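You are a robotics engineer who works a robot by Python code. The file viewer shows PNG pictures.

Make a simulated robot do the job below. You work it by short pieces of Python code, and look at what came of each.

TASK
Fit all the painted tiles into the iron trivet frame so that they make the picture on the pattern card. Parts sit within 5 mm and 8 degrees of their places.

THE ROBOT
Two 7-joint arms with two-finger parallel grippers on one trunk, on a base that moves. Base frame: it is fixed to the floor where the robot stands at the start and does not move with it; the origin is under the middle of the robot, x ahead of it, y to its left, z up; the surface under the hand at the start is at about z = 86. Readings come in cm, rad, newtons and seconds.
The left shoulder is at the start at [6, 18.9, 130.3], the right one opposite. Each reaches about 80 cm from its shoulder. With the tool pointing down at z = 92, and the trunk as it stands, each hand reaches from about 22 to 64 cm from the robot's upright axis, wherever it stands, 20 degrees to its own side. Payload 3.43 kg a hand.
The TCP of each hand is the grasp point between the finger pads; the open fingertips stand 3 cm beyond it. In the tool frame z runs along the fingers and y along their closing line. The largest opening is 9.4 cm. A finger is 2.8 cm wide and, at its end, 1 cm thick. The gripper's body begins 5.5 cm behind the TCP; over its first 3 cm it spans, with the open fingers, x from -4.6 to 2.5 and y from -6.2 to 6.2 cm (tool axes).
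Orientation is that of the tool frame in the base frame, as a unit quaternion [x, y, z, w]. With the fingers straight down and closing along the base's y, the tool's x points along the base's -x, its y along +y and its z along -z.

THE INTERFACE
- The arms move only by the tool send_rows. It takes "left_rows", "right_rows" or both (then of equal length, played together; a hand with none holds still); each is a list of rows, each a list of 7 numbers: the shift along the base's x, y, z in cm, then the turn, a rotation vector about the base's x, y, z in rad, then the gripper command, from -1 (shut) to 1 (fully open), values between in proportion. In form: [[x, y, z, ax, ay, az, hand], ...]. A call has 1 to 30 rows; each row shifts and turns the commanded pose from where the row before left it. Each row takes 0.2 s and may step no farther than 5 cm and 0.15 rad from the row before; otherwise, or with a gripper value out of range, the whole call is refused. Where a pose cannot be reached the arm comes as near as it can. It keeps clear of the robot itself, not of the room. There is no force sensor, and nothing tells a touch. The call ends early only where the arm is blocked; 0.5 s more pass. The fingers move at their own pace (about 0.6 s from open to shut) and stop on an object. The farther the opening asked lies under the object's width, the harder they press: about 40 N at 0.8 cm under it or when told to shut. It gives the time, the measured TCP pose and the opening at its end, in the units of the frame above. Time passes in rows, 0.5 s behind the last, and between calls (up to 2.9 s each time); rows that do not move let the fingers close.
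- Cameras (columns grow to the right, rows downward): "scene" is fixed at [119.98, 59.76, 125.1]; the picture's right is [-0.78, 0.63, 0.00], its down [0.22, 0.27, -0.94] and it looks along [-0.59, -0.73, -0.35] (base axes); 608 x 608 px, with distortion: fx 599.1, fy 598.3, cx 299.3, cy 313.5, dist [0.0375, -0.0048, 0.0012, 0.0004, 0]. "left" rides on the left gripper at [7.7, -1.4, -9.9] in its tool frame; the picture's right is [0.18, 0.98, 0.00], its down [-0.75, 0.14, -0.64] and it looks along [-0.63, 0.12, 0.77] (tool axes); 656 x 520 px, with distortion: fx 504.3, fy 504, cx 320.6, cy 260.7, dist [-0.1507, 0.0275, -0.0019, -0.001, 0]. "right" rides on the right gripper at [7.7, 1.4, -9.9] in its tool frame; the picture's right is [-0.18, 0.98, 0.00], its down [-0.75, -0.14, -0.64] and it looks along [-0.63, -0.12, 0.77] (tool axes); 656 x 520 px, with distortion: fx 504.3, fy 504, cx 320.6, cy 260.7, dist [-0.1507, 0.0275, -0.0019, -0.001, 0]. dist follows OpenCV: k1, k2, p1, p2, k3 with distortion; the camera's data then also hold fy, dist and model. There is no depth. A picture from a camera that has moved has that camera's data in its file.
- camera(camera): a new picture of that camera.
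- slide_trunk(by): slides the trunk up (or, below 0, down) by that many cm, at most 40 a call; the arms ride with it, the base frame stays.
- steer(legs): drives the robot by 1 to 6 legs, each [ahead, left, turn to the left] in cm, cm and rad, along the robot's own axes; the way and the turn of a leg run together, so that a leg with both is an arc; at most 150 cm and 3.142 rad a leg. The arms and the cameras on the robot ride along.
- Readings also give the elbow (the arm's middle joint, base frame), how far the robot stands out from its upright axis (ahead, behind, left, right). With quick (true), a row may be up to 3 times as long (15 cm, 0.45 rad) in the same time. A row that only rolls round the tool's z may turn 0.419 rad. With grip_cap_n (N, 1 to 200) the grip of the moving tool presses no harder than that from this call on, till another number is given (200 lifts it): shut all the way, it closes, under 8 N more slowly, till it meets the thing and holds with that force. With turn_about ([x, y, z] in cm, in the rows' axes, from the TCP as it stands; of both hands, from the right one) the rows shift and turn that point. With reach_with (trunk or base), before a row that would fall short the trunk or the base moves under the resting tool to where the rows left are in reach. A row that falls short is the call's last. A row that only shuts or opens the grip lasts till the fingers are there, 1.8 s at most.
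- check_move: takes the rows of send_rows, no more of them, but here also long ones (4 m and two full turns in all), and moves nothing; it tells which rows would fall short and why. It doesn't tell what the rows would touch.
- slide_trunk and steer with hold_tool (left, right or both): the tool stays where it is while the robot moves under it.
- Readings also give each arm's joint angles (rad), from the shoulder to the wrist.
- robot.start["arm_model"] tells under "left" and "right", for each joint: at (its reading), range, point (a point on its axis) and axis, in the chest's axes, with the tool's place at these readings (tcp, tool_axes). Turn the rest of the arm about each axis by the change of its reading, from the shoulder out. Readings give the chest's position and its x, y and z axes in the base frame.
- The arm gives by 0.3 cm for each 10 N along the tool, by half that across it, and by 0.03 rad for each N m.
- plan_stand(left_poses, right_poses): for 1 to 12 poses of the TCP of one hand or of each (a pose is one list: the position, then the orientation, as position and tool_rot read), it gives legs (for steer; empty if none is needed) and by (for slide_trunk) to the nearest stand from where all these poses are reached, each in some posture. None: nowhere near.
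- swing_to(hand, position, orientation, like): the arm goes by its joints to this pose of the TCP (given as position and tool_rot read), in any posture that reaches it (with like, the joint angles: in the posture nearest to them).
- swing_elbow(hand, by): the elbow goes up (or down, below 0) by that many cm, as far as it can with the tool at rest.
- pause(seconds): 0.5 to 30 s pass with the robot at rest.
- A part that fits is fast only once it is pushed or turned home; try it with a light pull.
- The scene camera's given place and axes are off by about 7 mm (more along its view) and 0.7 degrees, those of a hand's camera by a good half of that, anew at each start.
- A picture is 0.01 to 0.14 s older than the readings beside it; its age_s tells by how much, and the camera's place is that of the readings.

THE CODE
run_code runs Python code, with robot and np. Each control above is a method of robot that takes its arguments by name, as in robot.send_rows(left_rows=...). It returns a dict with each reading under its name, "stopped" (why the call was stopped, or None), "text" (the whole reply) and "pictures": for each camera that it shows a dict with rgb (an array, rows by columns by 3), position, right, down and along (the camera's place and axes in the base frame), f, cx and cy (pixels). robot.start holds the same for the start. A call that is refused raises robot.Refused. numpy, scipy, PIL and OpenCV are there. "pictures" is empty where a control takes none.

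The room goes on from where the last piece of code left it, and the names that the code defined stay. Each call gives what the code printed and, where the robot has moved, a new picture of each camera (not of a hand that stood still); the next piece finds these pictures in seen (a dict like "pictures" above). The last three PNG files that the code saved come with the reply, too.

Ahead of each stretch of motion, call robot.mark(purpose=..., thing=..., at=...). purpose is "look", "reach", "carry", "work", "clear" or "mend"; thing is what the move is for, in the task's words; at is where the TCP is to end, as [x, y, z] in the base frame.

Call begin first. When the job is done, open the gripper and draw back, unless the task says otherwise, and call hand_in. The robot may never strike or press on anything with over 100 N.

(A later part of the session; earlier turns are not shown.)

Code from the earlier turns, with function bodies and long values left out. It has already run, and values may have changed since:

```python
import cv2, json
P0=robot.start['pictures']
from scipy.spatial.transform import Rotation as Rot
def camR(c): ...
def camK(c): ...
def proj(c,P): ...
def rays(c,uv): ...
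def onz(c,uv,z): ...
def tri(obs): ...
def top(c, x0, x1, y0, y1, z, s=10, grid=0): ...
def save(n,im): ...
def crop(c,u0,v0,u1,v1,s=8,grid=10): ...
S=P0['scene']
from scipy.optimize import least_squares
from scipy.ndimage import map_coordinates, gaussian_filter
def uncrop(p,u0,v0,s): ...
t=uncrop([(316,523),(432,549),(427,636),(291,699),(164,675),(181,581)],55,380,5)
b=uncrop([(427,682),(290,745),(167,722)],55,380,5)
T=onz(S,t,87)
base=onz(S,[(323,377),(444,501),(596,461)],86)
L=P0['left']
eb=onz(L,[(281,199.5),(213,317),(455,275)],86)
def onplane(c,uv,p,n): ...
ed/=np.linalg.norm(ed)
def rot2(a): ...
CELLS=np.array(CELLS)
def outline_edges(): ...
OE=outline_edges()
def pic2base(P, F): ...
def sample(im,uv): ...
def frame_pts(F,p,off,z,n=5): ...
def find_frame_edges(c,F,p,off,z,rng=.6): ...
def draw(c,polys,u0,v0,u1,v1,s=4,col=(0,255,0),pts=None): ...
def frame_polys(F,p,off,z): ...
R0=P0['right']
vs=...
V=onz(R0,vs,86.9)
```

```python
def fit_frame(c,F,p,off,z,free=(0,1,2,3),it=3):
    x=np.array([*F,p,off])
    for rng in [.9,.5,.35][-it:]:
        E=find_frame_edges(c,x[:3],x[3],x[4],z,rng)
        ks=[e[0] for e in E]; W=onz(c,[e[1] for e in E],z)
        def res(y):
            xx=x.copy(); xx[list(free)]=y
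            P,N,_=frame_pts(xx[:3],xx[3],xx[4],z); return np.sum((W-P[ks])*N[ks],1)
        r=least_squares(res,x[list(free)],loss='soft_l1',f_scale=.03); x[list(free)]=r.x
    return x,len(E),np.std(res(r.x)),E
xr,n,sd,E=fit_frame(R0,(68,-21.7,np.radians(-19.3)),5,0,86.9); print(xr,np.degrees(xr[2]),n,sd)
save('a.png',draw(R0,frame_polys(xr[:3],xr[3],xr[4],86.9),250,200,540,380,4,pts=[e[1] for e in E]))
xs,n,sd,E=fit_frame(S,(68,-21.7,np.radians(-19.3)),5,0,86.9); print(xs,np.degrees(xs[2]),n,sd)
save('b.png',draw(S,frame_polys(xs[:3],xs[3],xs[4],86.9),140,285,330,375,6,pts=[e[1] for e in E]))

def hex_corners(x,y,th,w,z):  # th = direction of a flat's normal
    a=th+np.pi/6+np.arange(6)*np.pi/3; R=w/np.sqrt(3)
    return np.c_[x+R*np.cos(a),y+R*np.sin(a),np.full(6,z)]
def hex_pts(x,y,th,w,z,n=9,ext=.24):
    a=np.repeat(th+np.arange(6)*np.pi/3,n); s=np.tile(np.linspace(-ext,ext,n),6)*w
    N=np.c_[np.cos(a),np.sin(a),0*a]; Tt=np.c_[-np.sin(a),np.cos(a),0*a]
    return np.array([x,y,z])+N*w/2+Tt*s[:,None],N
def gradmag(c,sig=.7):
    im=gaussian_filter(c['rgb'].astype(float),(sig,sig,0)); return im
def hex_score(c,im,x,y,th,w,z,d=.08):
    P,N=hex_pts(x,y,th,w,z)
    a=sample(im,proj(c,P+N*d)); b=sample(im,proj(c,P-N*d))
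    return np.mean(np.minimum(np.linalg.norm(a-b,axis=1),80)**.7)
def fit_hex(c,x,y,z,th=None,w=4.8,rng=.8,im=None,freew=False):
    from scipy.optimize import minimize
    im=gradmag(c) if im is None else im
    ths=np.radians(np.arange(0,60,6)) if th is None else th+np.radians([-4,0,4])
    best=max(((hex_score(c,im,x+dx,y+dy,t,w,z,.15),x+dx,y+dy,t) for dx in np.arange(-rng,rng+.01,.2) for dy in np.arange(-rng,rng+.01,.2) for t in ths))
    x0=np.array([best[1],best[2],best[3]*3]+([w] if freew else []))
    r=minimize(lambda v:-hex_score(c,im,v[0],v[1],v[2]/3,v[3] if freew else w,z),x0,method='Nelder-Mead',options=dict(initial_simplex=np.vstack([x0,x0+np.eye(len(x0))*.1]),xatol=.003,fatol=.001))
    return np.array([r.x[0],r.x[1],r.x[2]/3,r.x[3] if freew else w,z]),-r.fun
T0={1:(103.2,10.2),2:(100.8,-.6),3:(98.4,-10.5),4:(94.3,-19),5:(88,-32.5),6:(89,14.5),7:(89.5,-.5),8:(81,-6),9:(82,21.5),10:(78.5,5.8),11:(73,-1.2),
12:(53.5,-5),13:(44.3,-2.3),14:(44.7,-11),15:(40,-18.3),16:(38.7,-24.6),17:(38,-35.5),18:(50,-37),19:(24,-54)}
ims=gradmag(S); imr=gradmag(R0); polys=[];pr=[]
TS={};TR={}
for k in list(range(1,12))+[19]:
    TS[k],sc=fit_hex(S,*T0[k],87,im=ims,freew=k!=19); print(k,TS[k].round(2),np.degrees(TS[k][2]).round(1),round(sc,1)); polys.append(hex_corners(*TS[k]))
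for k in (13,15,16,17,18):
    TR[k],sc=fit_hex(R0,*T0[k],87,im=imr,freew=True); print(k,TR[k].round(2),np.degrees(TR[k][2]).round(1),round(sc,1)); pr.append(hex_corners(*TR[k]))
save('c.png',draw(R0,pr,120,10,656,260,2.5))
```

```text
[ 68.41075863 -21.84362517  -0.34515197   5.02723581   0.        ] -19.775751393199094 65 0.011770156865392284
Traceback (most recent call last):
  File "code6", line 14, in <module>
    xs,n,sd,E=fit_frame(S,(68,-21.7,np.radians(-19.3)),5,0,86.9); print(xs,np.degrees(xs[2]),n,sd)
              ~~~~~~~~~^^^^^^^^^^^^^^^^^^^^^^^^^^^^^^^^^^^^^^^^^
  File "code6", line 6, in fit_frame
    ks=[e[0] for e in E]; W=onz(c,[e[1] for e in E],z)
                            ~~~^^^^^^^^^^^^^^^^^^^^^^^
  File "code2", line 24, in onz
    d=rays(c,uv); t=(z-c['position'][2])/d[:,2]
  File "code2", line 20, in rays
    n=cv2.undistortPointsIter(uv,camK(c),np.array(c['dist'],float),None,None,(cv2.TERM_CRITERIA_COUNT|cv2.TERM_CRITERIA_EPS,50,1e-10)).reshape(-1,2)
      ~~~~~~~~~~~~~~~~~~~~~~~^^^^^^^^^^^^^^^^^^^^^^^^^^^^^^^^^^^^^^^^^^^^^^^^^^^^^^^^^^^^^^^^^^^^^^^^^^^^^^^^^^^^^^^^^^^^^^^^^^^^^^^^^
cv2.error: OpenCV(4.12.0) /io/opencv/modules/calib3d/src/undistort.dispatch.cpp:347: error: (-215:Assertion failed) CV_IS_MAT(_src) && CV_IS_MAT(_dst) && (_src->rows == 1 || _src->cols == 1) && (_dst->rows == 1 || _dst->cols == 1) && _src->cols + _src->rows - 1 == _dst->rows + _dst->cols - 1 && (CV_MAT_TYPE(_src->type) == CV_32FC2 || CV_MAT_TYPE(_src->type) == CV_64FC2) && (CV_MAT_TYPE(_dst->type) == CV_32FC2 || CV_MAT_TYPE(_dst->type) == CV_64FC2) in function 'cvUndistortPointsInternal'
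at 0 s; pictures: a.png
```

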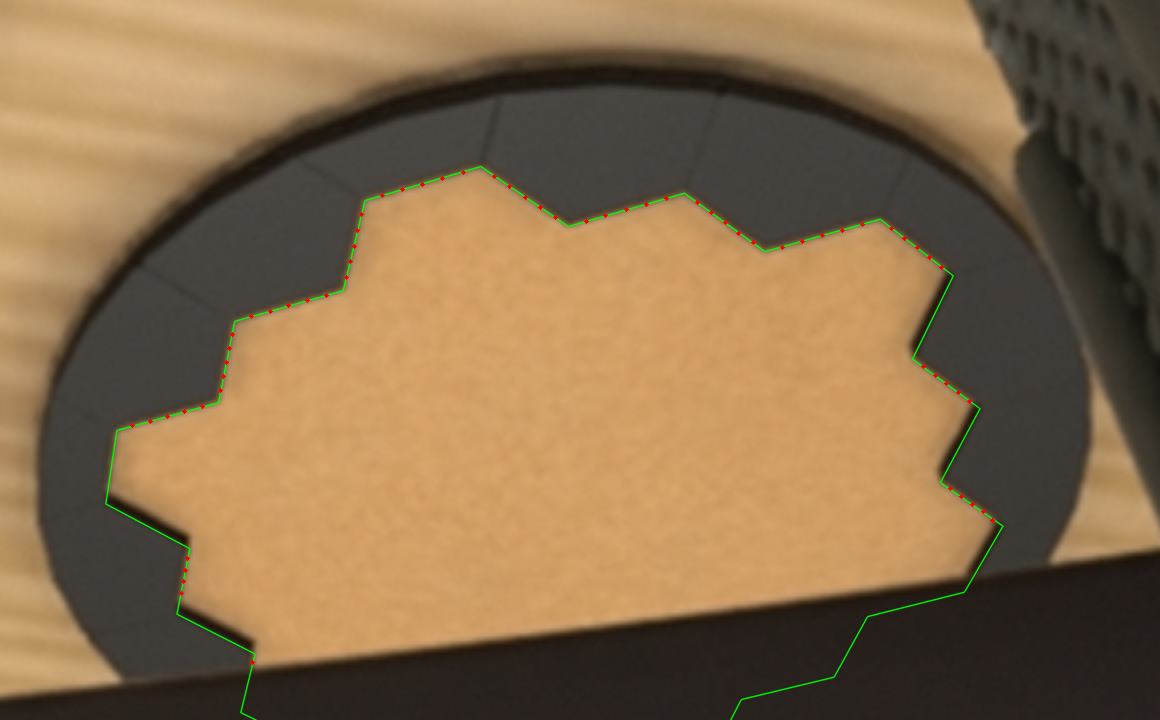

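```python
def hex_corners(x,y,th,w,z):  # th = direction of a flat's normal
    a=th+np.pi/6+np.arange(6)*np.pi/3; R=w/np.sqrt(3)
    return np.c_[x+R*np.cos(a),y+R*np.sin(a),np.full(6,z)]
def hex_pts(x,y,th,w,z,n=9,ext=.24):
    a=np.repeat(th+np.arange(6)*np.pi/3,n); s=np.tile(np.linspace(-ext,ext,n),6)*w
    N=np.c_[np.cos(a),np.sin(a),0*a]; Tt=np.c_[-np.sin(a),np.cos(a),0*a]
    return np.array([x,y,z])+N*w/2+Tt*s[:,None],N
def gradmag(c,sig=.7):
    im=gaussian_filter(c['rgb'].astype(float),(sig,sig,0)); return im
def hex_score(c,im,x,y,th,w,z,d=.08):
    P,N=hex_pts(x,y,th,w,z)
    a=sample(im,proj(c,P+N*d)); b=sample(im,proj(c,P-N*d))
    return np.mean(np.minimum(np.linalg.norm(a-b,axis=1),80)**.7)
from scipy.optimize import minimize
def fit_hex(c,x,y,z,th=None,w=4.8,rng=.8,im=None,freew=False):
    im=gradmag(c) if im is None else im
    ths=np.radians(np.arange(0,60,6)) if th is None else th+np.radians([-4,0,4])
    best=max(((hex_score(c,im,x+dx,y+dy,t,w,z,.15),x+dx,y+dy,t) for dx in np.arange(-rng,rng+.01,.2) for dy in np.arange(-rng,rng+.01,.2) for t in ths))
    x0=np.array([best[1],best[2],best[3]*3]+([w] if freew else []))
    r=minimize(lambda v:-hex_score(c,im,v[0],v[1],v[2]/3,v[3] if freew else w,z),x0,method='Nelder-Mead',options=dict(initial_simplex=np.vstack([x0,x0+np.eye(len(x0))*.1]),xatol=.003,fatol=.001))
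    return np.array([r.x[0],r.x[1],r.x[2]/3,r.x[3] if freew else w,z]),-r.fun
T0={1:(103.2,10.2),2:(100.8,-.6),3:(98.4,-10.5),4:(94.3,-19),5:(88,-32.5),6:(89,14.5),7:(89.5,-.5),8:(81,-6),9:(82,21.5),10:(78.5,5.8),11:(73,-1.2),
12:(53.5,-5),13:(44.3,-2.3),14:(44.7,-11),15:(40,-18.3),16:(38.7,-24.6),17:(38,-35.5),18:(50,-37),19:(24,-54)}
ims=gradmag(S); imr=gradmag(R0); polys=[];pr=[]
TS={};TR={}
for k in list(range(1,12))+[19]:
    TS[k],sc=fit_hex(S,*T0[k],87,im=ims,freew=k!=19); print(k,TS[k].round(2),np.degrees(TS[k][2]).round(1),round(sc,1)); polys.append(hex_corners(*TS[k]))
for k in (13,15,16,17,18):
    TR[k],sc=fit_hex(R0,*T0[k],87,im=imr,freew=True); print(k,TR[k].round(2),np.degrees(TR[k][2]).round(1),round(sc,1)); pr.append(hex_corners(*TR[k]))
save('c.png',draw(R0,pr,120,10,656,260,2.5))
save('b.png',draw(S,polys+frame_polys(xr[:3],xr[3],0,86.9),50,235,400,540,3.5))
```

```text
1 [103.21  10.16   0.52   4.81  87.  ] 30.0 14.3
2 [100.76  -0.98   0.41   4.87  87.  ] 23.8 17.1
3 [ 98.37 -10.55   0.91   4.87  87.  ] 52.3 16.1
4 [ 94.37 -19.05   0.22   4.78  87.  ] 12.7 9.8
5 [ 88.02 -32.18   0.91   4.8   87.  ] 52.2 9.9
6 [88.99 14.49  0.71  4.83 87.  ] 40.7 16.3
7 [89.35 -0.48  0.23  4.9  87.  ] 13.1 13.6
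8 [80.87 -6.16  0.42  4.87 87.  ] 24.1 13.8
9 [8.195e+01 2.148e+01 6.000e-02 4.830e+00 8.700e+01] 3.4 14.1
10 [7.807e+01 5.730e+00 5.000e-02 4.830e+00 8.700e+01] 2.7 13.5
11 [72.6  -1.31 -0.    4.85 87.  ] -0.1 10.3
19 [ 23.58 -54.15   0.24   4.8   87.  ] 13.6 5.3
13 [44.19 -2.    0.74  4.9  87.  ] 42.7 15.0
15 [ 40.11 -18.31   0.1    4.92  87.  ] 5.9 17.9
16 [ 3.869e+01 -2.465e+01  1.000e-02  4.890e+00  8.700e+01] 0.6 21.5
17 [ 37.92 -35.52   0.12   4.93  87.  ] 6.7 17.2
18 [ 49.99 -37.05   0.16   4.88  87.  ] 9.4 16.2
at 0 s; pictures: c.png, b.png
```

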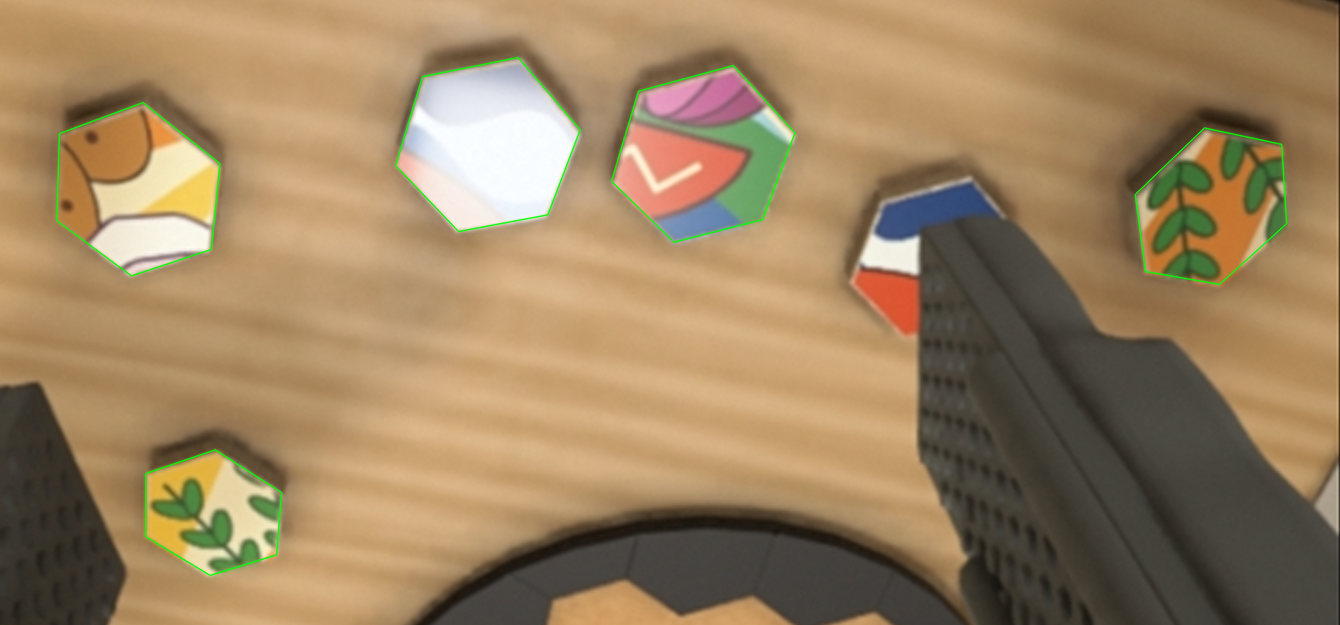

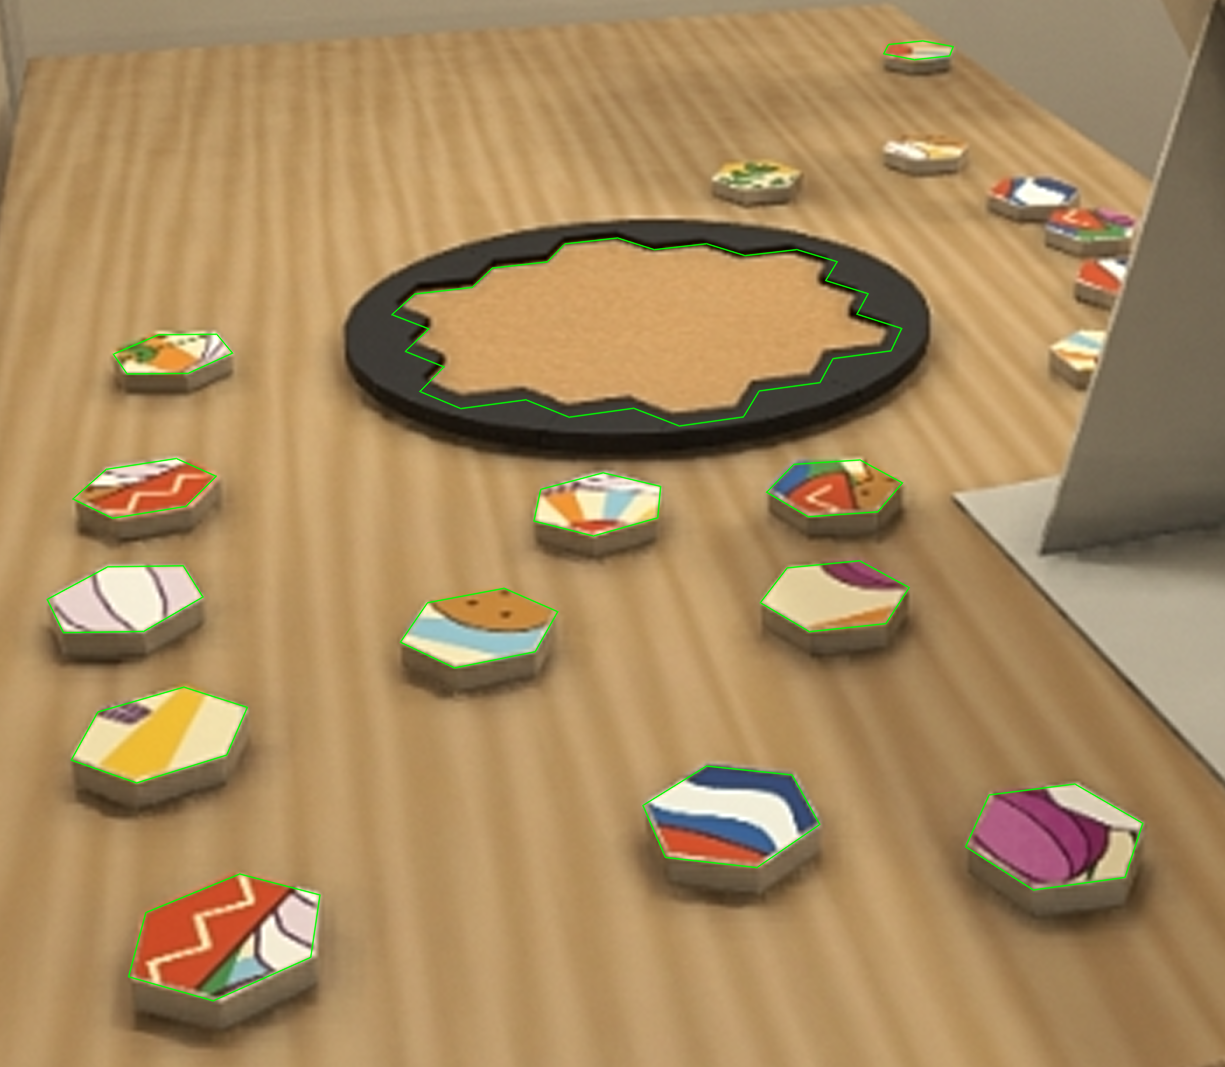

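```python
np.set_printoptions(suppress=True,linewidth=160)
def toolR(yaw,tilt=0):  # fingers down, closing along base y, then tilted forward and yawed
    return Rot.from_rotvec([0,0,yaw])*Rot.from_rotvec([0,-tilt,0])*Rot.from_quat([0,1,0,0])
MOUNT={}
for h in ('left','right'):
    c=P0[h]; Rt=Rot.from_quat(robot.start[h+'_tool_rot']).as_matrix()
    MOUNT[h]=(Rt.T@(c['position']-robot.start[h+'_position']), camR(c)@Rt); print(h,MOUNT[h])
def simcam(h,p,R):
    c=dict(P0[h]); Rm=R.as_matrix(); t=np.array([7.7,-1.4 if h=='left' else 1.4,-9.9])
    c['position']=np.array(p)+Rm@t; A=MOUNT[h][1]@Rm.T; c['right'],c['down'],c['along']=A; return c
card=np.array([(49.2,6.6,86),(58,35.8,86),(72.6,31,114),(63.8,2.3,114)])
cc=card.mean(0); ex=card[0]-card[1]; ex/=np.linalg.norm(ex); ey=card[3]-card[0]; ey-=ex*(ey@ex); ey/=np.linalg.norm(ey)
pic=np.array([cc+12.6*(np.cos(a)*ex+np.sin(a)*ey) for a in np.linspace(0,2*np.pi,24,endpoint=False)])
o=[]
for p,yaw,tilt in [((27.87,6.8,120.73),0,0),((36,9,122.5),.12,.42),((36,11,121),.05,.45),((35,9,123),.12,.38)]:
    c=simcam('left',p,toolR(yaw,tilt)); o.append(draw(c,[card,pic],0,0,656,520,1))
save('a.png',np.vstack([np.hstack(o[:2]),np.hstack(o[2:])]))
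for a,b in [((553,270),(600,350)),((540,252),(608,400))]:
    da=rays(S,a)[0]; db=rays(S,b)[0]
    for x in (4,0,-4,-8):
        print(a,b,x,(S['position']+da*(x-119.98)/da[0]).round(1),(S['position']+db*(x-119.98)/db[0]).round(1))
q=list(toolR(-.35).as_quat())
for k in (1,3,9):
    print(k,robot.plan_stand(left_poses=[[*T0[k],89.6,*q],[68.4,-21.8,90,*q]])['text'])
```

```text
left (array([ 7.70058172, -1.42058172, -9.71828116]), array([[ 0.18433442,  0.98286331,  0.00073177],
       [-0.75582928,  0.14223041, -0.63913427],
       [-0.62828571,  0.11726135,  0.76909482]]))
right (array([ 7.7598045,  1.61     , -9.8945002]), array([[-0.18362541,  0.98299626, -0.00025025],
       [-0.75286732, -0.14080061, -0.64293544],
       [-0.63203837, -0.11787088,  0.76592033]]))
(553, 270) (600, 350) 4 [ 4.  -0.4 90. ] [ 4.  11.6 76.2]
(553, 270) (600, 350) 0 [ 0.  -2.5 88.8] [ 0.   9.9 74.5]
(553, 270) (600, 350) -4 [-4.  -4.6 87.6] [-4.   8.3 72.8]
(553, 270) (600, 350) -8 [-8.  -6.7 86.4] [-8.   6.6 71.1]
(540, 252) (608, 400) 4 [ 4.  -3.8 93.2] [ 4.  14.9 66.4]
(540, 252) (608, 400) 0 [ 0.  -6.  92.1] [ 0.  13.3 64.3]
(540, 252) (608, 400) -4 [-4.  -8.2 91. ] [-4.  11.8 62.3]
(540, 252) (608, 400) -8 [ -8.  -10.4  89.9] [-8.  10.2 60.3]
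1 legs: [[37.5, -15.0, 0.0], [0.0, 0.0, -0.524]]
by: -20.0
3 legs: [[37.5, -15.0, 0.0], [0.0, 0.0, -0.524]]
by: -10.0
9 legs: [[37.5, -7.5, 0.0]]
by: 0.0
at 0 s; pictures: scene, a.png
```

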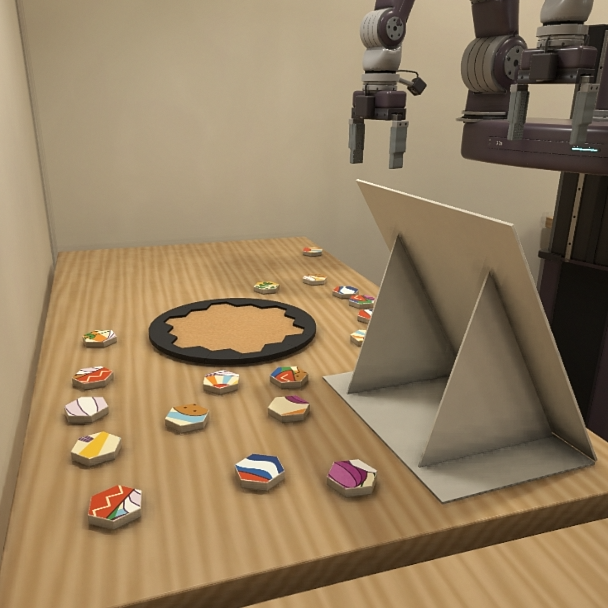

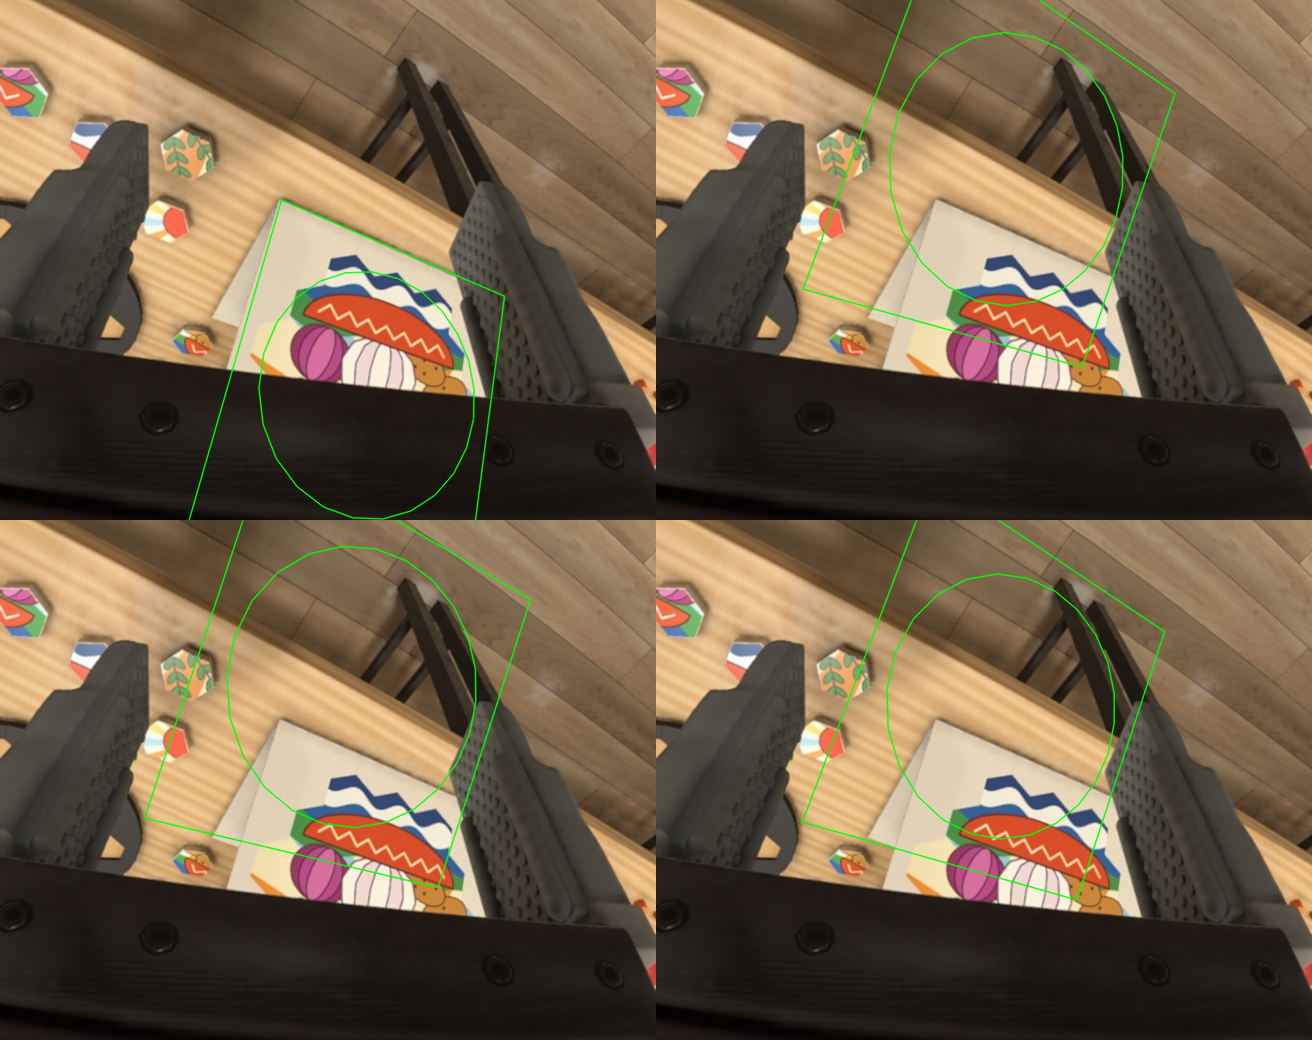

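```python
LOG=[]   # every reading with pictures
CMD={h:[np.array(robot.start[h+'_position'],float),Rot.from_quat([0,1,0,0]),1.0] for h in ('left','right')}
def pose(r,h): return np.array(r[h+'_position'],float),Rot.from_quat(r[h+'_tool_rot'])
def line_rows(p0,R0_,g0,p1,R1,g1,n=None,step=4.,astep=.13):
    dp=np.array(p1,float)-p0; rv=(R1*R0_.inv()).as_rotvec()
    n=n or max(1,int(np.ceil(max(np.linalg.norm(dp)/step,np.linalg.norm(rv)/astep))))
    return [[*(dp/n),*(rv/n),g0+(g1-g0)*(i+1)/n] for i in range(n)]
def send(h,rows,**kw):
    rows=[[float(v) for v in r] for r in rows]
    r=robot.send_rows(**{h+'_rows':rows},**kw)
    for w in rows:
        CMD[h][0]=CMD[h][0]+w[:3]; CMD[h][1]=Rot.from_rotvec(w[3:6])*CMD[h][1]; CMD[h][2]=w[6]
    LOG.append(r); p,R=pose(r,h)
    print(h,'t',r['time'],'stopped',r['stopped'],'pos',p,'err',(p-CMD[h][0]).round(2),'rot err',(R*CMD[h][1].inv()).as_rotvec().round(3),'w',r[h+'_gripper_width'],'pics',list(r['pictures']))
    return r
tgt=np.array([35,9,123.]); 
robot.mark(purpose='look',thing='pattern card',at=list(tgt))
r=send('left',line_rows(*CMD['left'],tgt,toolR(.17,.37),1,n=4))
print(r['text'])
```

```text
left t 2.1 stopped None pos [ 34.96   9.14 122.78] err [-0.04  0.14 -0.22] rot err [ 0.003  0.001 -0.   ] w 9.38 pics []
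time: 2.1
left_position: [34.96, 9.14, 122.78]
left_tool_rot: [-0.083, 0.979, 0.017, 0.183]
left_gripper_width: 9.38
left_joint angles: [-0.468, -0.108, 0.291, 2.29, -0.559, 0.422, 1.122]
left_elbow: [10.04, 16.88, 161.0]
right_position: [34.05, -23.49, 114.68]
right_tool_rot: [0.0, 1.0, 0.0, -0.001]
right_gripper_width: 9.39
right_joint angles: [0.162, 0.183, 0.321, 2.194, 0.0, 0.445, -0.162]
right_elbow: [19.43, -21.02, 158.15]
left joints allow a turn about the tool's z of: [4.189, -1.92]
trunk travel left (down, up): [-87.5, 11.5]
robot x, y, heading: [0.21, 0.11, 0.002]
stands out: [38.8, 23.0, 27.6, 29.7]
chest position: [0.09, 0.04, 130.25]
chest axes: [[1.0, 0.0, -0.0008], [0.0, 1.0, 0.0004], [0.0008, -0.0004, 1.0]]
at 2 s; pictures: scene, left
```

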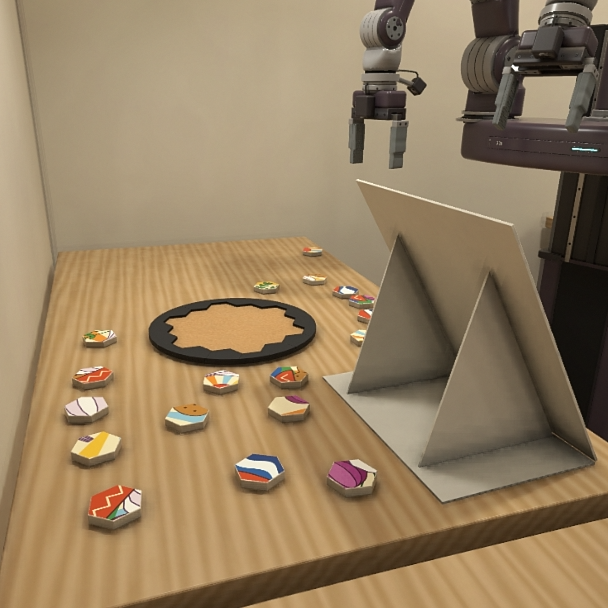

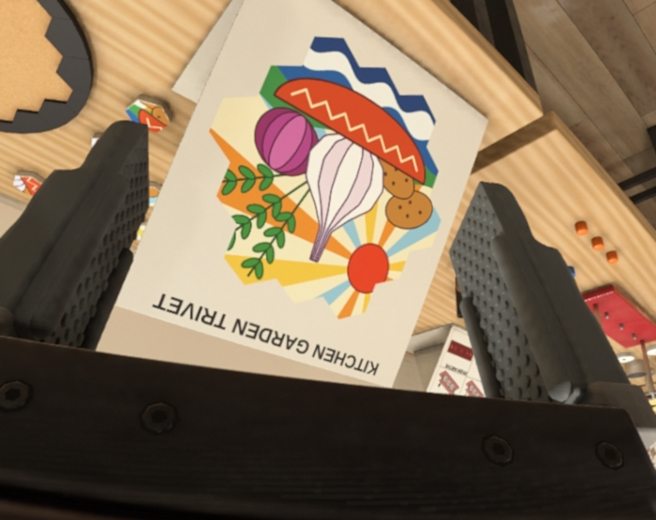

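```python
CARD=seen['left']; CARDr=r
def rectcard(c,org,ex,ey,half=15,s=30):
    g=(np.arange(int(2*half*s))+.5)/s-half
    X,Y=np.meshgrid(g,-g); P=org+X[...,None]*ex+Y[...,None]*ey
    uv=proj(c,P).astype(np.float32); return cv2.remap(c['rgb'],uv[...,0],uv[...,1],cv2.INTER_CUBIC)
save('a.png',rectcard(CARD,cc,ex,ey,17,30))
save('b.png',crop(CARD,190,20,460,340,4))
```

```text
at 2 s; pictures: a.png, b.png
```

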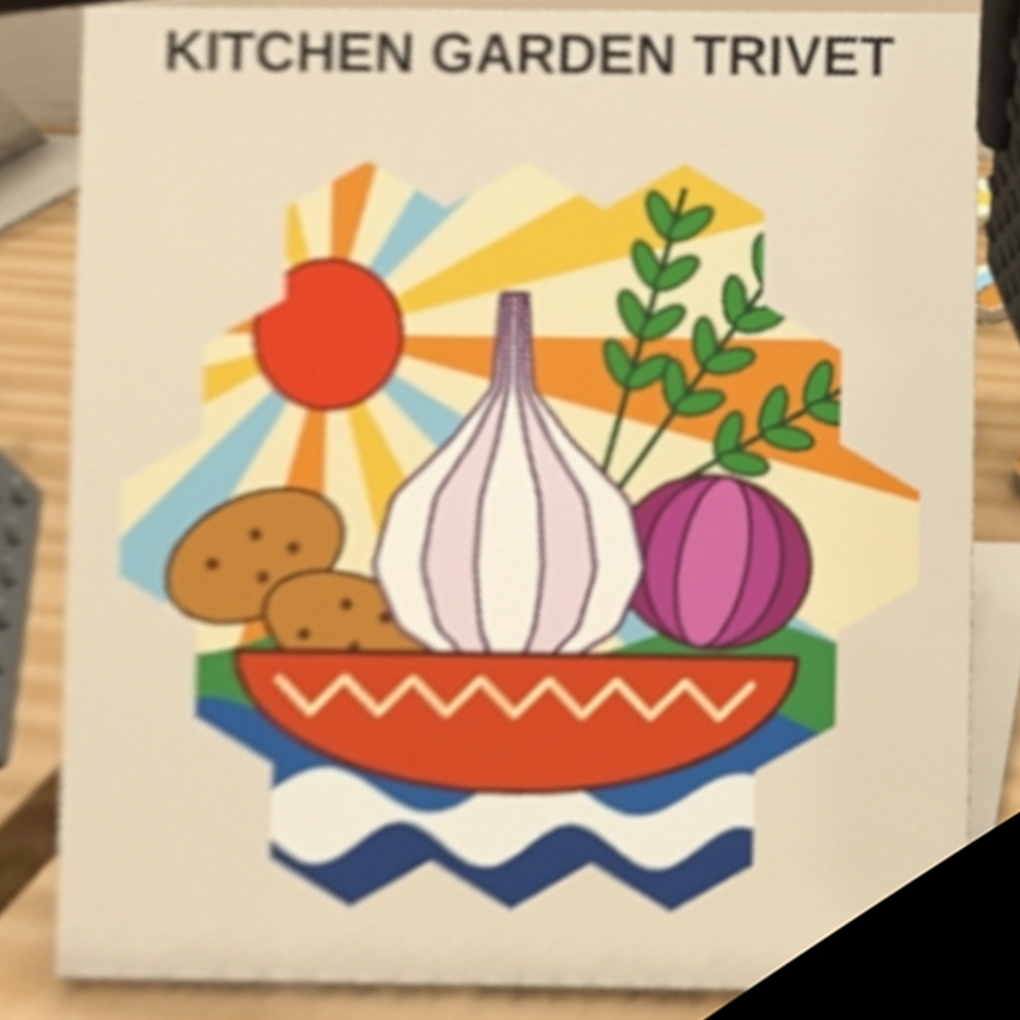

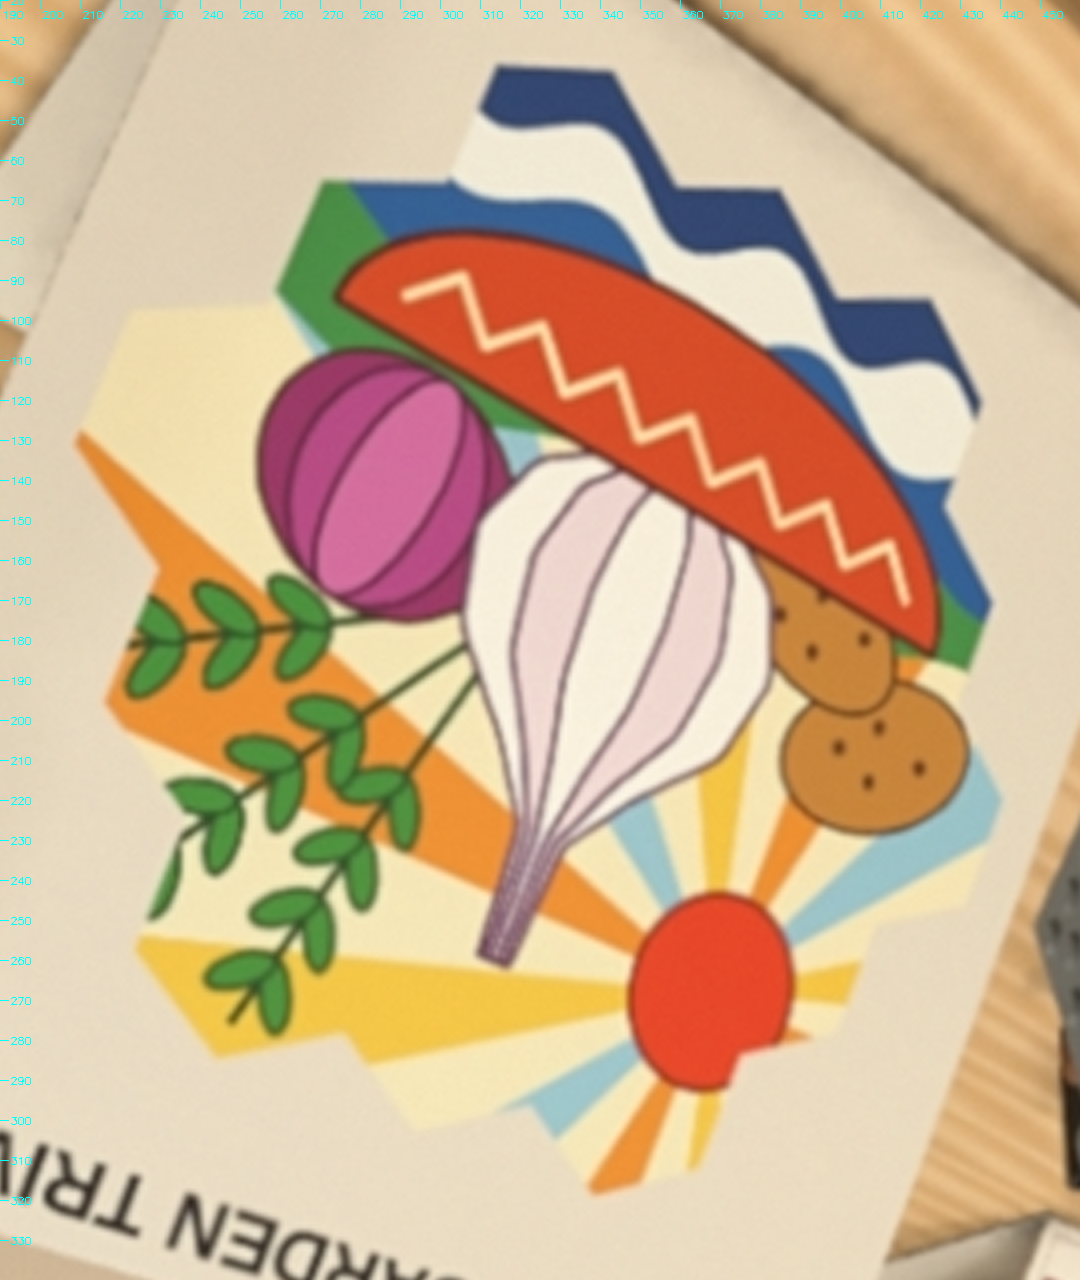

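```python
A=rectcard(CARD,cc,ex,ey,17,30)
r3=1/np.sqrt(3); h=np.sqrt(3)
src=np.array([(-1,h+r3),(1,h+r3),(1.5,h+r3/2),(2.5,r3/2),(2,-h/2-r3/2),(1.5,-h-r3/2),(1,-h-r3),(0,-h-r3),(-1,-h-r3),(-1.5,-h-r3/2),(-2,-h/2-r3/2),(-2.5,-r3/2),(2,h/2+r3/2)])
dst=np.array([(369,161),(686,164),(766,212),(921,493),(836,726),(753,865),(671,911),(511,909),(350,906),(269,856),(195,716),(118,576),(842,350)],float)
Hc,_=cv2.findHomography(src,dst); print(np.abs(cv2.perspectiveTransform(src[None],Hc)[0]-dst).max())
def cardsample(P):  # P in pitch units
    q=cv2.perspectiveTransform(np.asarray(P,float).reshape(1,-1,2),Hc)[0].reshape(np.shape(P)); return sample(A.astype(float),q)
g=(np.arange(900)+.5)/900*5.4-2.7; X,Y=np.meshgrid(g,-g); CI=cardsample(np.stack([X,Y],-1)).astype(np.uint8); CG=CI.copy()
for i,c in enumerate(CELLS):
    a=np.pi/6+np.arange(6)*np.pi/3; q=c+r3*np.c_[np.cos(a),np.sin(a)]; q=np.c_[(q[:,0]+2.7),(2.7-q[:,1])]/5.4*900
    cv2.polylines(CG,[q.astype(np.int32)],True,(0,0,0),1,cv2.LINE_AA); cv2.putText(CG,'c%d'%i,tuple((q.mean(0)+[-15,-55]).astype(int)),0,.6,(0,0,0),2)
save('card.png',CG)
# tile templates
g=np.linspace(-.55,.55,61); GX,GY=np.meshgrid(g,-g); GP=np.stack([GX,GY],-1)
HM=np.all([GP@[np.cos(a),np.sin(a)]<.45 for a in np.arange(6)*np.pi/3],0)
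TEMPL=[cardsample(c+GP*.97) for c in CELLS]
def tile_patch(c,t,up,G=GP):  # up: base-frame angle of the picture's up on the tile
    P=pic2base(G*t[3],(t[0],t[1],up)); return sample(c['rgb'].astype(float),proj(c,np.concatenate([P,np.full(P.shape[:-1]+(1,),t[4])],-1)))
def ncc(a,b,m):
    a=a[m]-a[m].mean(0); b=b[m]-b[m].mean(0); return (a*b).sum()/np.sqrt((a*a).sum()*(b*b).sum())
def match(c,t,m=HM,sig=1.2):
    sc=np.zeros((19,6))
    for j in range(6):
        pt=gaussian_filter(tile_patch(c,t,t[2]+np.pi/6+j*np.pi/3),(sig,sig,0))
        for i in range(19): sc[i,j]=ncc(pt,gaussian_filter(TEMPL[i],(sig,sig,0)),m)
    return sc
TL={}
for k in (12,13,14):
    TL[k],sc=fit_hex(L,*T0[k],87,rng=1.2); print(k,TL[k].round(2),sc)
TR[14],sc=fit_hex(R0,*T0[14],87,rng=1.,w=4.88); print(TR[14],sc)
OBS={k:(S,TS[k]) for k in TS}; OBS.update({k:(R0,TR[k]) for k in TR}); OBS[12]=(L,TL[12])
ID={}; rows_=[]
g2=np.linspace(-.62,.62,150); G2=np.stack(np.meshgrid(g2,-g2),-1)
for k in sorted(OBS):
    c,t=OBS[k]; sc=match(c,t); o=np.argsort(-sc.ravel())[:3]; i,j=divmod(o[0],6)
    up=(t[2]+np.pi/6+j*np.pi/3+np.pi)%(2*np.pi)-np.pi; ID[k]=(i,up)
    print(k,[(int(x//6),int(x%6),round(sc.ravel()[x],2)) for x in o],'up',np.degrees(up).round(1))
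    im=np.vstack([tile_patch(c,t,up,G2),cardsample(CELLS[i]+G2)]).astype(np.uint8); cv2.putText(im,f't{k} c{i}',(2,14),0,.5,(0,0,0),2); rows_.append(im)
rows_+= [rows_[0]*0]*2
save('m.png',np.vstack([np.hstack(rows_[i:i+7]) for i in (0,7,14)]))
```

```text
1.606525315532167
12 [53.48 -5.3   0.76  4.8  87.  ] 13.606338887306341
13 [45.08 -3.1   0.77  4.8  87.  ] 15.255944112478083
14 [ 45.37 -12.11   0.08   4.8   87.  ] 8.082103529752633
[ 44.55057895 -11.16969504   0.15996984   4.88        87.        ] 12.454652738422643
1 [(14, 1, np.float64(0.98)), (13, 1, np.float64(0.58)), (7, 1, np.float64(0.49))] up 120.0
2 [(1, 1, np.float64(0.97)), (5, 5, np.float64(0.49)), (1, 4, np.float64(0.41))] up 113.8
3 [(9, 0, np.float64(0.97)), (18, 4, np.float64(0.42)), (17, 4, np.float64(0.32))] up 82.3
4 [(13, 4, np.float64(0.94)), (14, 4, np.float64(0.57)), (7, 3, np.float64(0.53))] up -77.3
5 [(5, 5, np.float64(0.85)), (1, 1, np.float64(0.57)), (7, 1, np.float64(0.44))] up 22.2
6 [(18, 5, np.float64(0.94)), (17, 5, np.float64(0.72)), (16, 5, np.float64(0.38))] up 10.7
7 [(7, 5, np.float64(0.98)), (3, 3, np.float64(0.6)), (3, 4, np.float64(0.59))] up -16.9
8 [(4, 5, np.float64(0.9)), (7, 1, np.float64(0.51)), (8, 3, np.float64(0.5))] up -5.9
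9 [(10, 1, np.float64(0.98)), (14, 2, np.float64(0.32)), (12, 2, np.float64(0.31))] up 93.4
10 [(11, 1, np.float64(0.98)), (8, 1, np.float64(0.48)), (0, 0, np.float64(0.47))] up 92.7
11 [(12, 2, np.float64(0.92)), (10, 1, np.float64(0.38)), (1, 2, np.float64(0.32))] up 149.9
12 [(3, 1, np.float64(0.92)), (0, 4, np.float64(0.65)), (7, 3, np.float64(0.61))] up 133.4
13 [(6, 0, np.float64(0.9)), (15, 4, np.float64(0.3)), (15, 3, np.float64(0.29))] up 72.7
14 [(2, 5, np.float64(0.45)), (0, 4, np.float64(0.41)), (5, 1, np.float64(0.4))] up -20.8
15 [(15, 2, np.float64(0.91)), (6, 4, np.float64(0.34)), (5, 2, np.float64(0.33))] up 155.9
16 [(16, 5, np.float64(0.78)), (17, 5, np.float64(0.56)), (8, 1, np.float64(0.47))] up -29.4
17 [(8, 1, np.float64(0.98)), (0, 0, np.float64(0.62)), (7, 5, np.float64(0.5))] up 96.7
18 [(2, 3, np.float64(0.96)), (5, 4, np.float64(0.38)), (3, 4, np.float64(0.3))] up -140.6
19 [(0, 2, np.float64(0.88)), (3, 5, np.float64(0.71)), (8, 3, np.float64(0.61))] up 163.6
at 2 s; pictures: card.png, m.png
```

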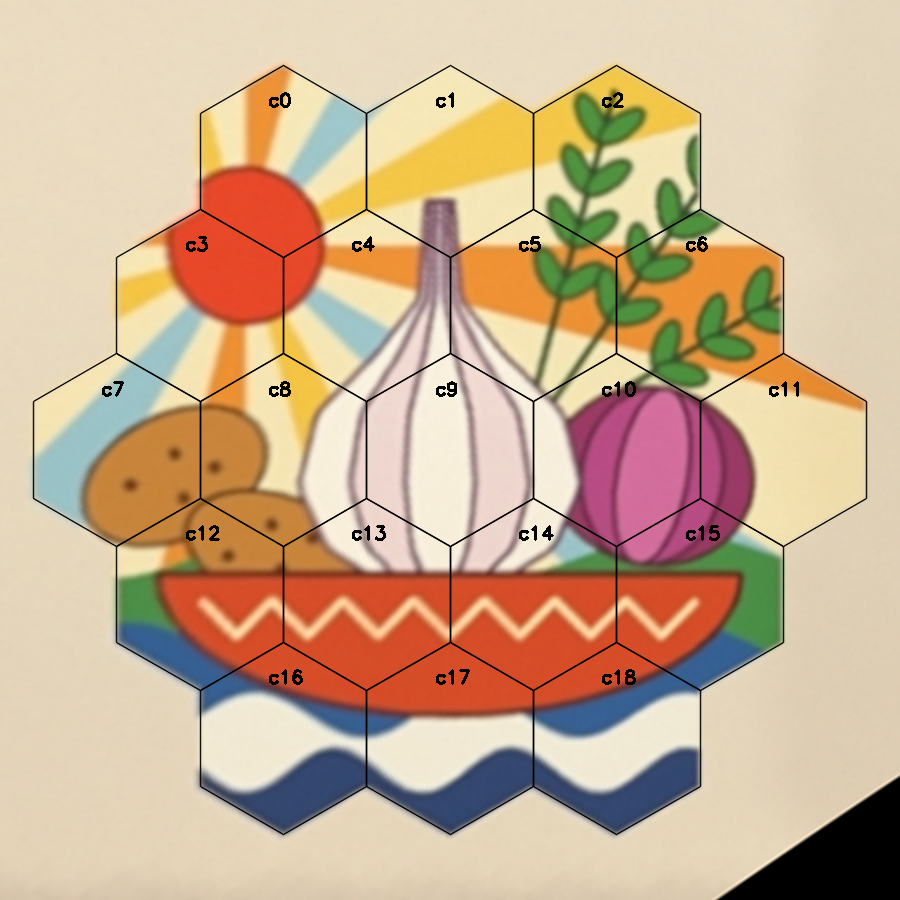

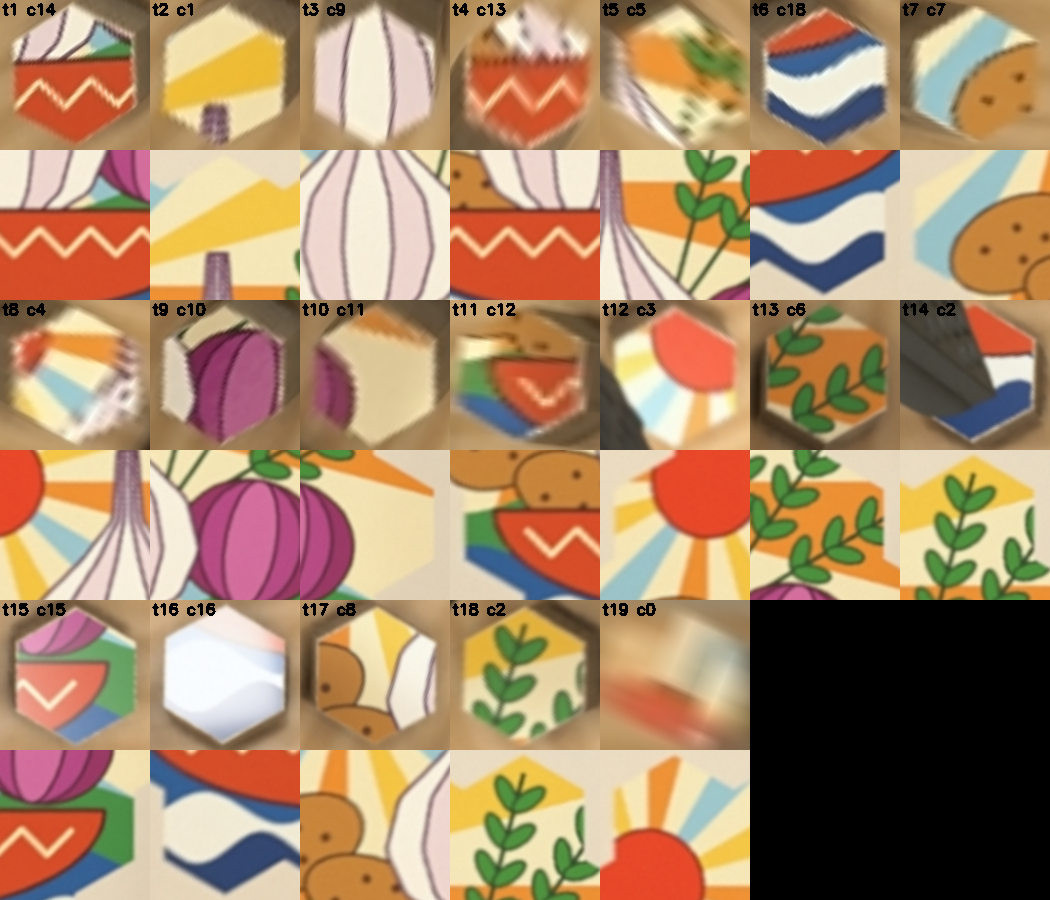

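```python
ID[14]=(17,np.radians(-20.8))
TP={k:np.array(OBS[k][1][:2]) for k in OBS}
TP[12]=TP[12]+[-.7,.8]   # left camera reads this much off the right one
FR=xr[:3].copy(); PITCH=5.02
def cellxy(i,F=None): return pic2base(CELLS[i]*PITCH,FR if F is None else F)
TH=np.radians(-20)
def uv2xy(u,v): return rot2(TH)@[u,v]
def wrap(a): return (a+np.pi)%(2*np.pi)-np.pi
def emu(h,stand,xy,z,yaw):
    p=rot2(-stand[2])@(np.array(xy)-stand[:2]); p=np.array([p[0]+.1,p[1],z-stand[3]]); R=toolR(yaw-stand[2])
    p0,R0_,_=CMD[h]; mid=np.array([p[0],p[1],p[2]+8])
    rows=[[*(mid-p0),*(R*R0_.inv()).as_rotvec(),0],[0,0,-8,0,0,0,0]]
    return robot.check_move(**{h+'_rows':[[float(v) for v in w] for w in rows]})['text']
A_=np.array([*uv2xy(20,5),TH,0]); B_=np.array([*uv2xy(34,6.3),TH-np.radians(20),4])
print(A_,B_)
for h,st,ks in [('left',A_,[12,13,14]),('right',A_,[17,16,15,14,13,18]),('right',B_,[18,19,17,5]),('left',B_,[1,2,3,4,5,6,9,11])]:
    sh=st[:2]+rot2(st[2])@[6,18.9 if h=='left' else -18.9]
    for k in ks:
        out=[]
        for xy in (TP[k],cellxy(ID[k][0])):
            d=xy-sh; az=np.arctan2(d[1],d[0]); out.append((np.linalg.norm(d).round(1),int(np.degrees(az)),emu(h,st,xy,89.6,az+1.0)[:150]))
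        print(h,k,out)
```

```text
[20.50395313 -2.14193976 -0.34906585  0.        ] [34.10427601 -5.70862136 -0.6981317   4.        ]
left 12 [(np.float64(27.1), -41, 'every row is in reach'), (np.float64(51.9), -35, 'every row is in reach')]
left 13 [(np.float64(19.4), -53, "left hand would fall short: row 1, 2 (row 1: the arm would meet the robot's body; short by 11.4 cm and 0.175 rad; another posture of the arm reaches t"), (np.float64(57.7), -49, 'left hand would fall short: row 1, 2 (row 1: joint 6 at its end (1 is at the shoulder); short by 1.3 cm and 0.017 rad; no clear posture reaches the la')]
left 14 [(np.float64(27.5), -64, 'every row is in reach'), (np.float64(42.6), -49, 'every row is in reach')]
right 17 [(np.float64(22.7), -36, 'every row is in reach'), (np.float64(50.7), 5, 'every row is in reach')]
right 16 [(np.float64(19.2), -8, 'every row is in reach'), (np.float64(43.0), 10, 'right hand would fall short: row 2 (row 2: the arm would meet the other arm; short by 6.8 cm and 0.0 rad; the last pose is in reach with the trunk mov')]
right 15 [(np.float64(20.8), 10, 'every row is in reach'), (np.float64(42.5), -7, 'every row is in reach')]
right 14 [(np.float64(27.1), 23, 'every row is in reach'), (np.float64(40.7), 4, 'every row is in reach')]
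right 13 [(np.float64(31.6), 39, 'right hand would fall short: row 1, 2 (row 1: the arm would meet the other arm; short by 8.9 cm and 0.471 rad; no clear posture reaches the last pose '), (np.float64(51.0), -9, 'every row is in reach')]
right 18 [(np.float64(33.9), -26, 'every row is in reach'), (np.float64(55.7), -7, 'every row is in reach')]
right 18 [(np.float64(26.8), -29, 'every row is in reach'), (np.float64(48.7), -6, 'right hand would fall short: row 1, 2 (row 1: the arm would meet the other arm; short by 3.0 cm and 0.122 rad; the last pose is in reach with the trun')]
right 19 [(np.float64(30.2), -95, 'every row is in reach'), (np.float64(51.9), 4, 'right hand would fall short: row 1, 2 (row 1: the arm would meet the other arm; short by 20.0 cm and 0.75 rad; no clear posture reaches the last pose ')]
right 17 [(np.float64(16.2), -45, 'every row is in reach'), (np.float64(44.1), 9, 'right hand would fall short: row 1, 2 (row 1: the arm would meet the other arm; short by 17.8 cm and 0.768 rad; the last pose is in reach with the tru')]
right 5 [(np.float64(62.0), -7, 'right hand would fall short: row 1, 2 (row 1: joint 6 at its end (1 is at the shoulder); short by 7.8 cm and 0.244 rad; no clear posture reaches the l'), (np.float64(45.1), -2, 'right hand would fall short: row 1, 2 (row 1: the arm would meet the other arm; short by 10.5 cm and 0.454 rad; the last pose is in reach with the tru')]
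left 1 [(np.float64(52.6), 5, 'every row is in reach'), (np.float64(30.4), -65, 'every row is in reach')]
left 2 [(np.float64(50.3), -6, 'every row is in reach'), (np.float64(39.3), -49, 'every row is in reach')]
left 3 [(np.float64(50.0), -18, 'every row is in reach'), (np.float64(32.0), -56, 'every row is in reach')]
left 4 [(np.float64(49.7), -28, 'every row is in reach'), (np.float64(27.0), -58, 'every row is in reach')]
left 5 [(np.float64(52.5), -44, 'every row is in reach'), (np.float64(37.0), -55, 'every row is in reach')]
left 6 [(np.float64(39.3), 14, 'every row is in reach'), (np.float64(29.6), -74, 'every row is in reach')]
left 9 [(np.float64(35.2), 28, 'every row is in reach'), (np.float64(35.3), -63, 'every row is in reach')]
left 11 [(np.float64(22.6), -15, 'every row is in reach'), (np.float64(24.2), -48, 'every row is in reach')]
at 2 s; pictures: scene
```

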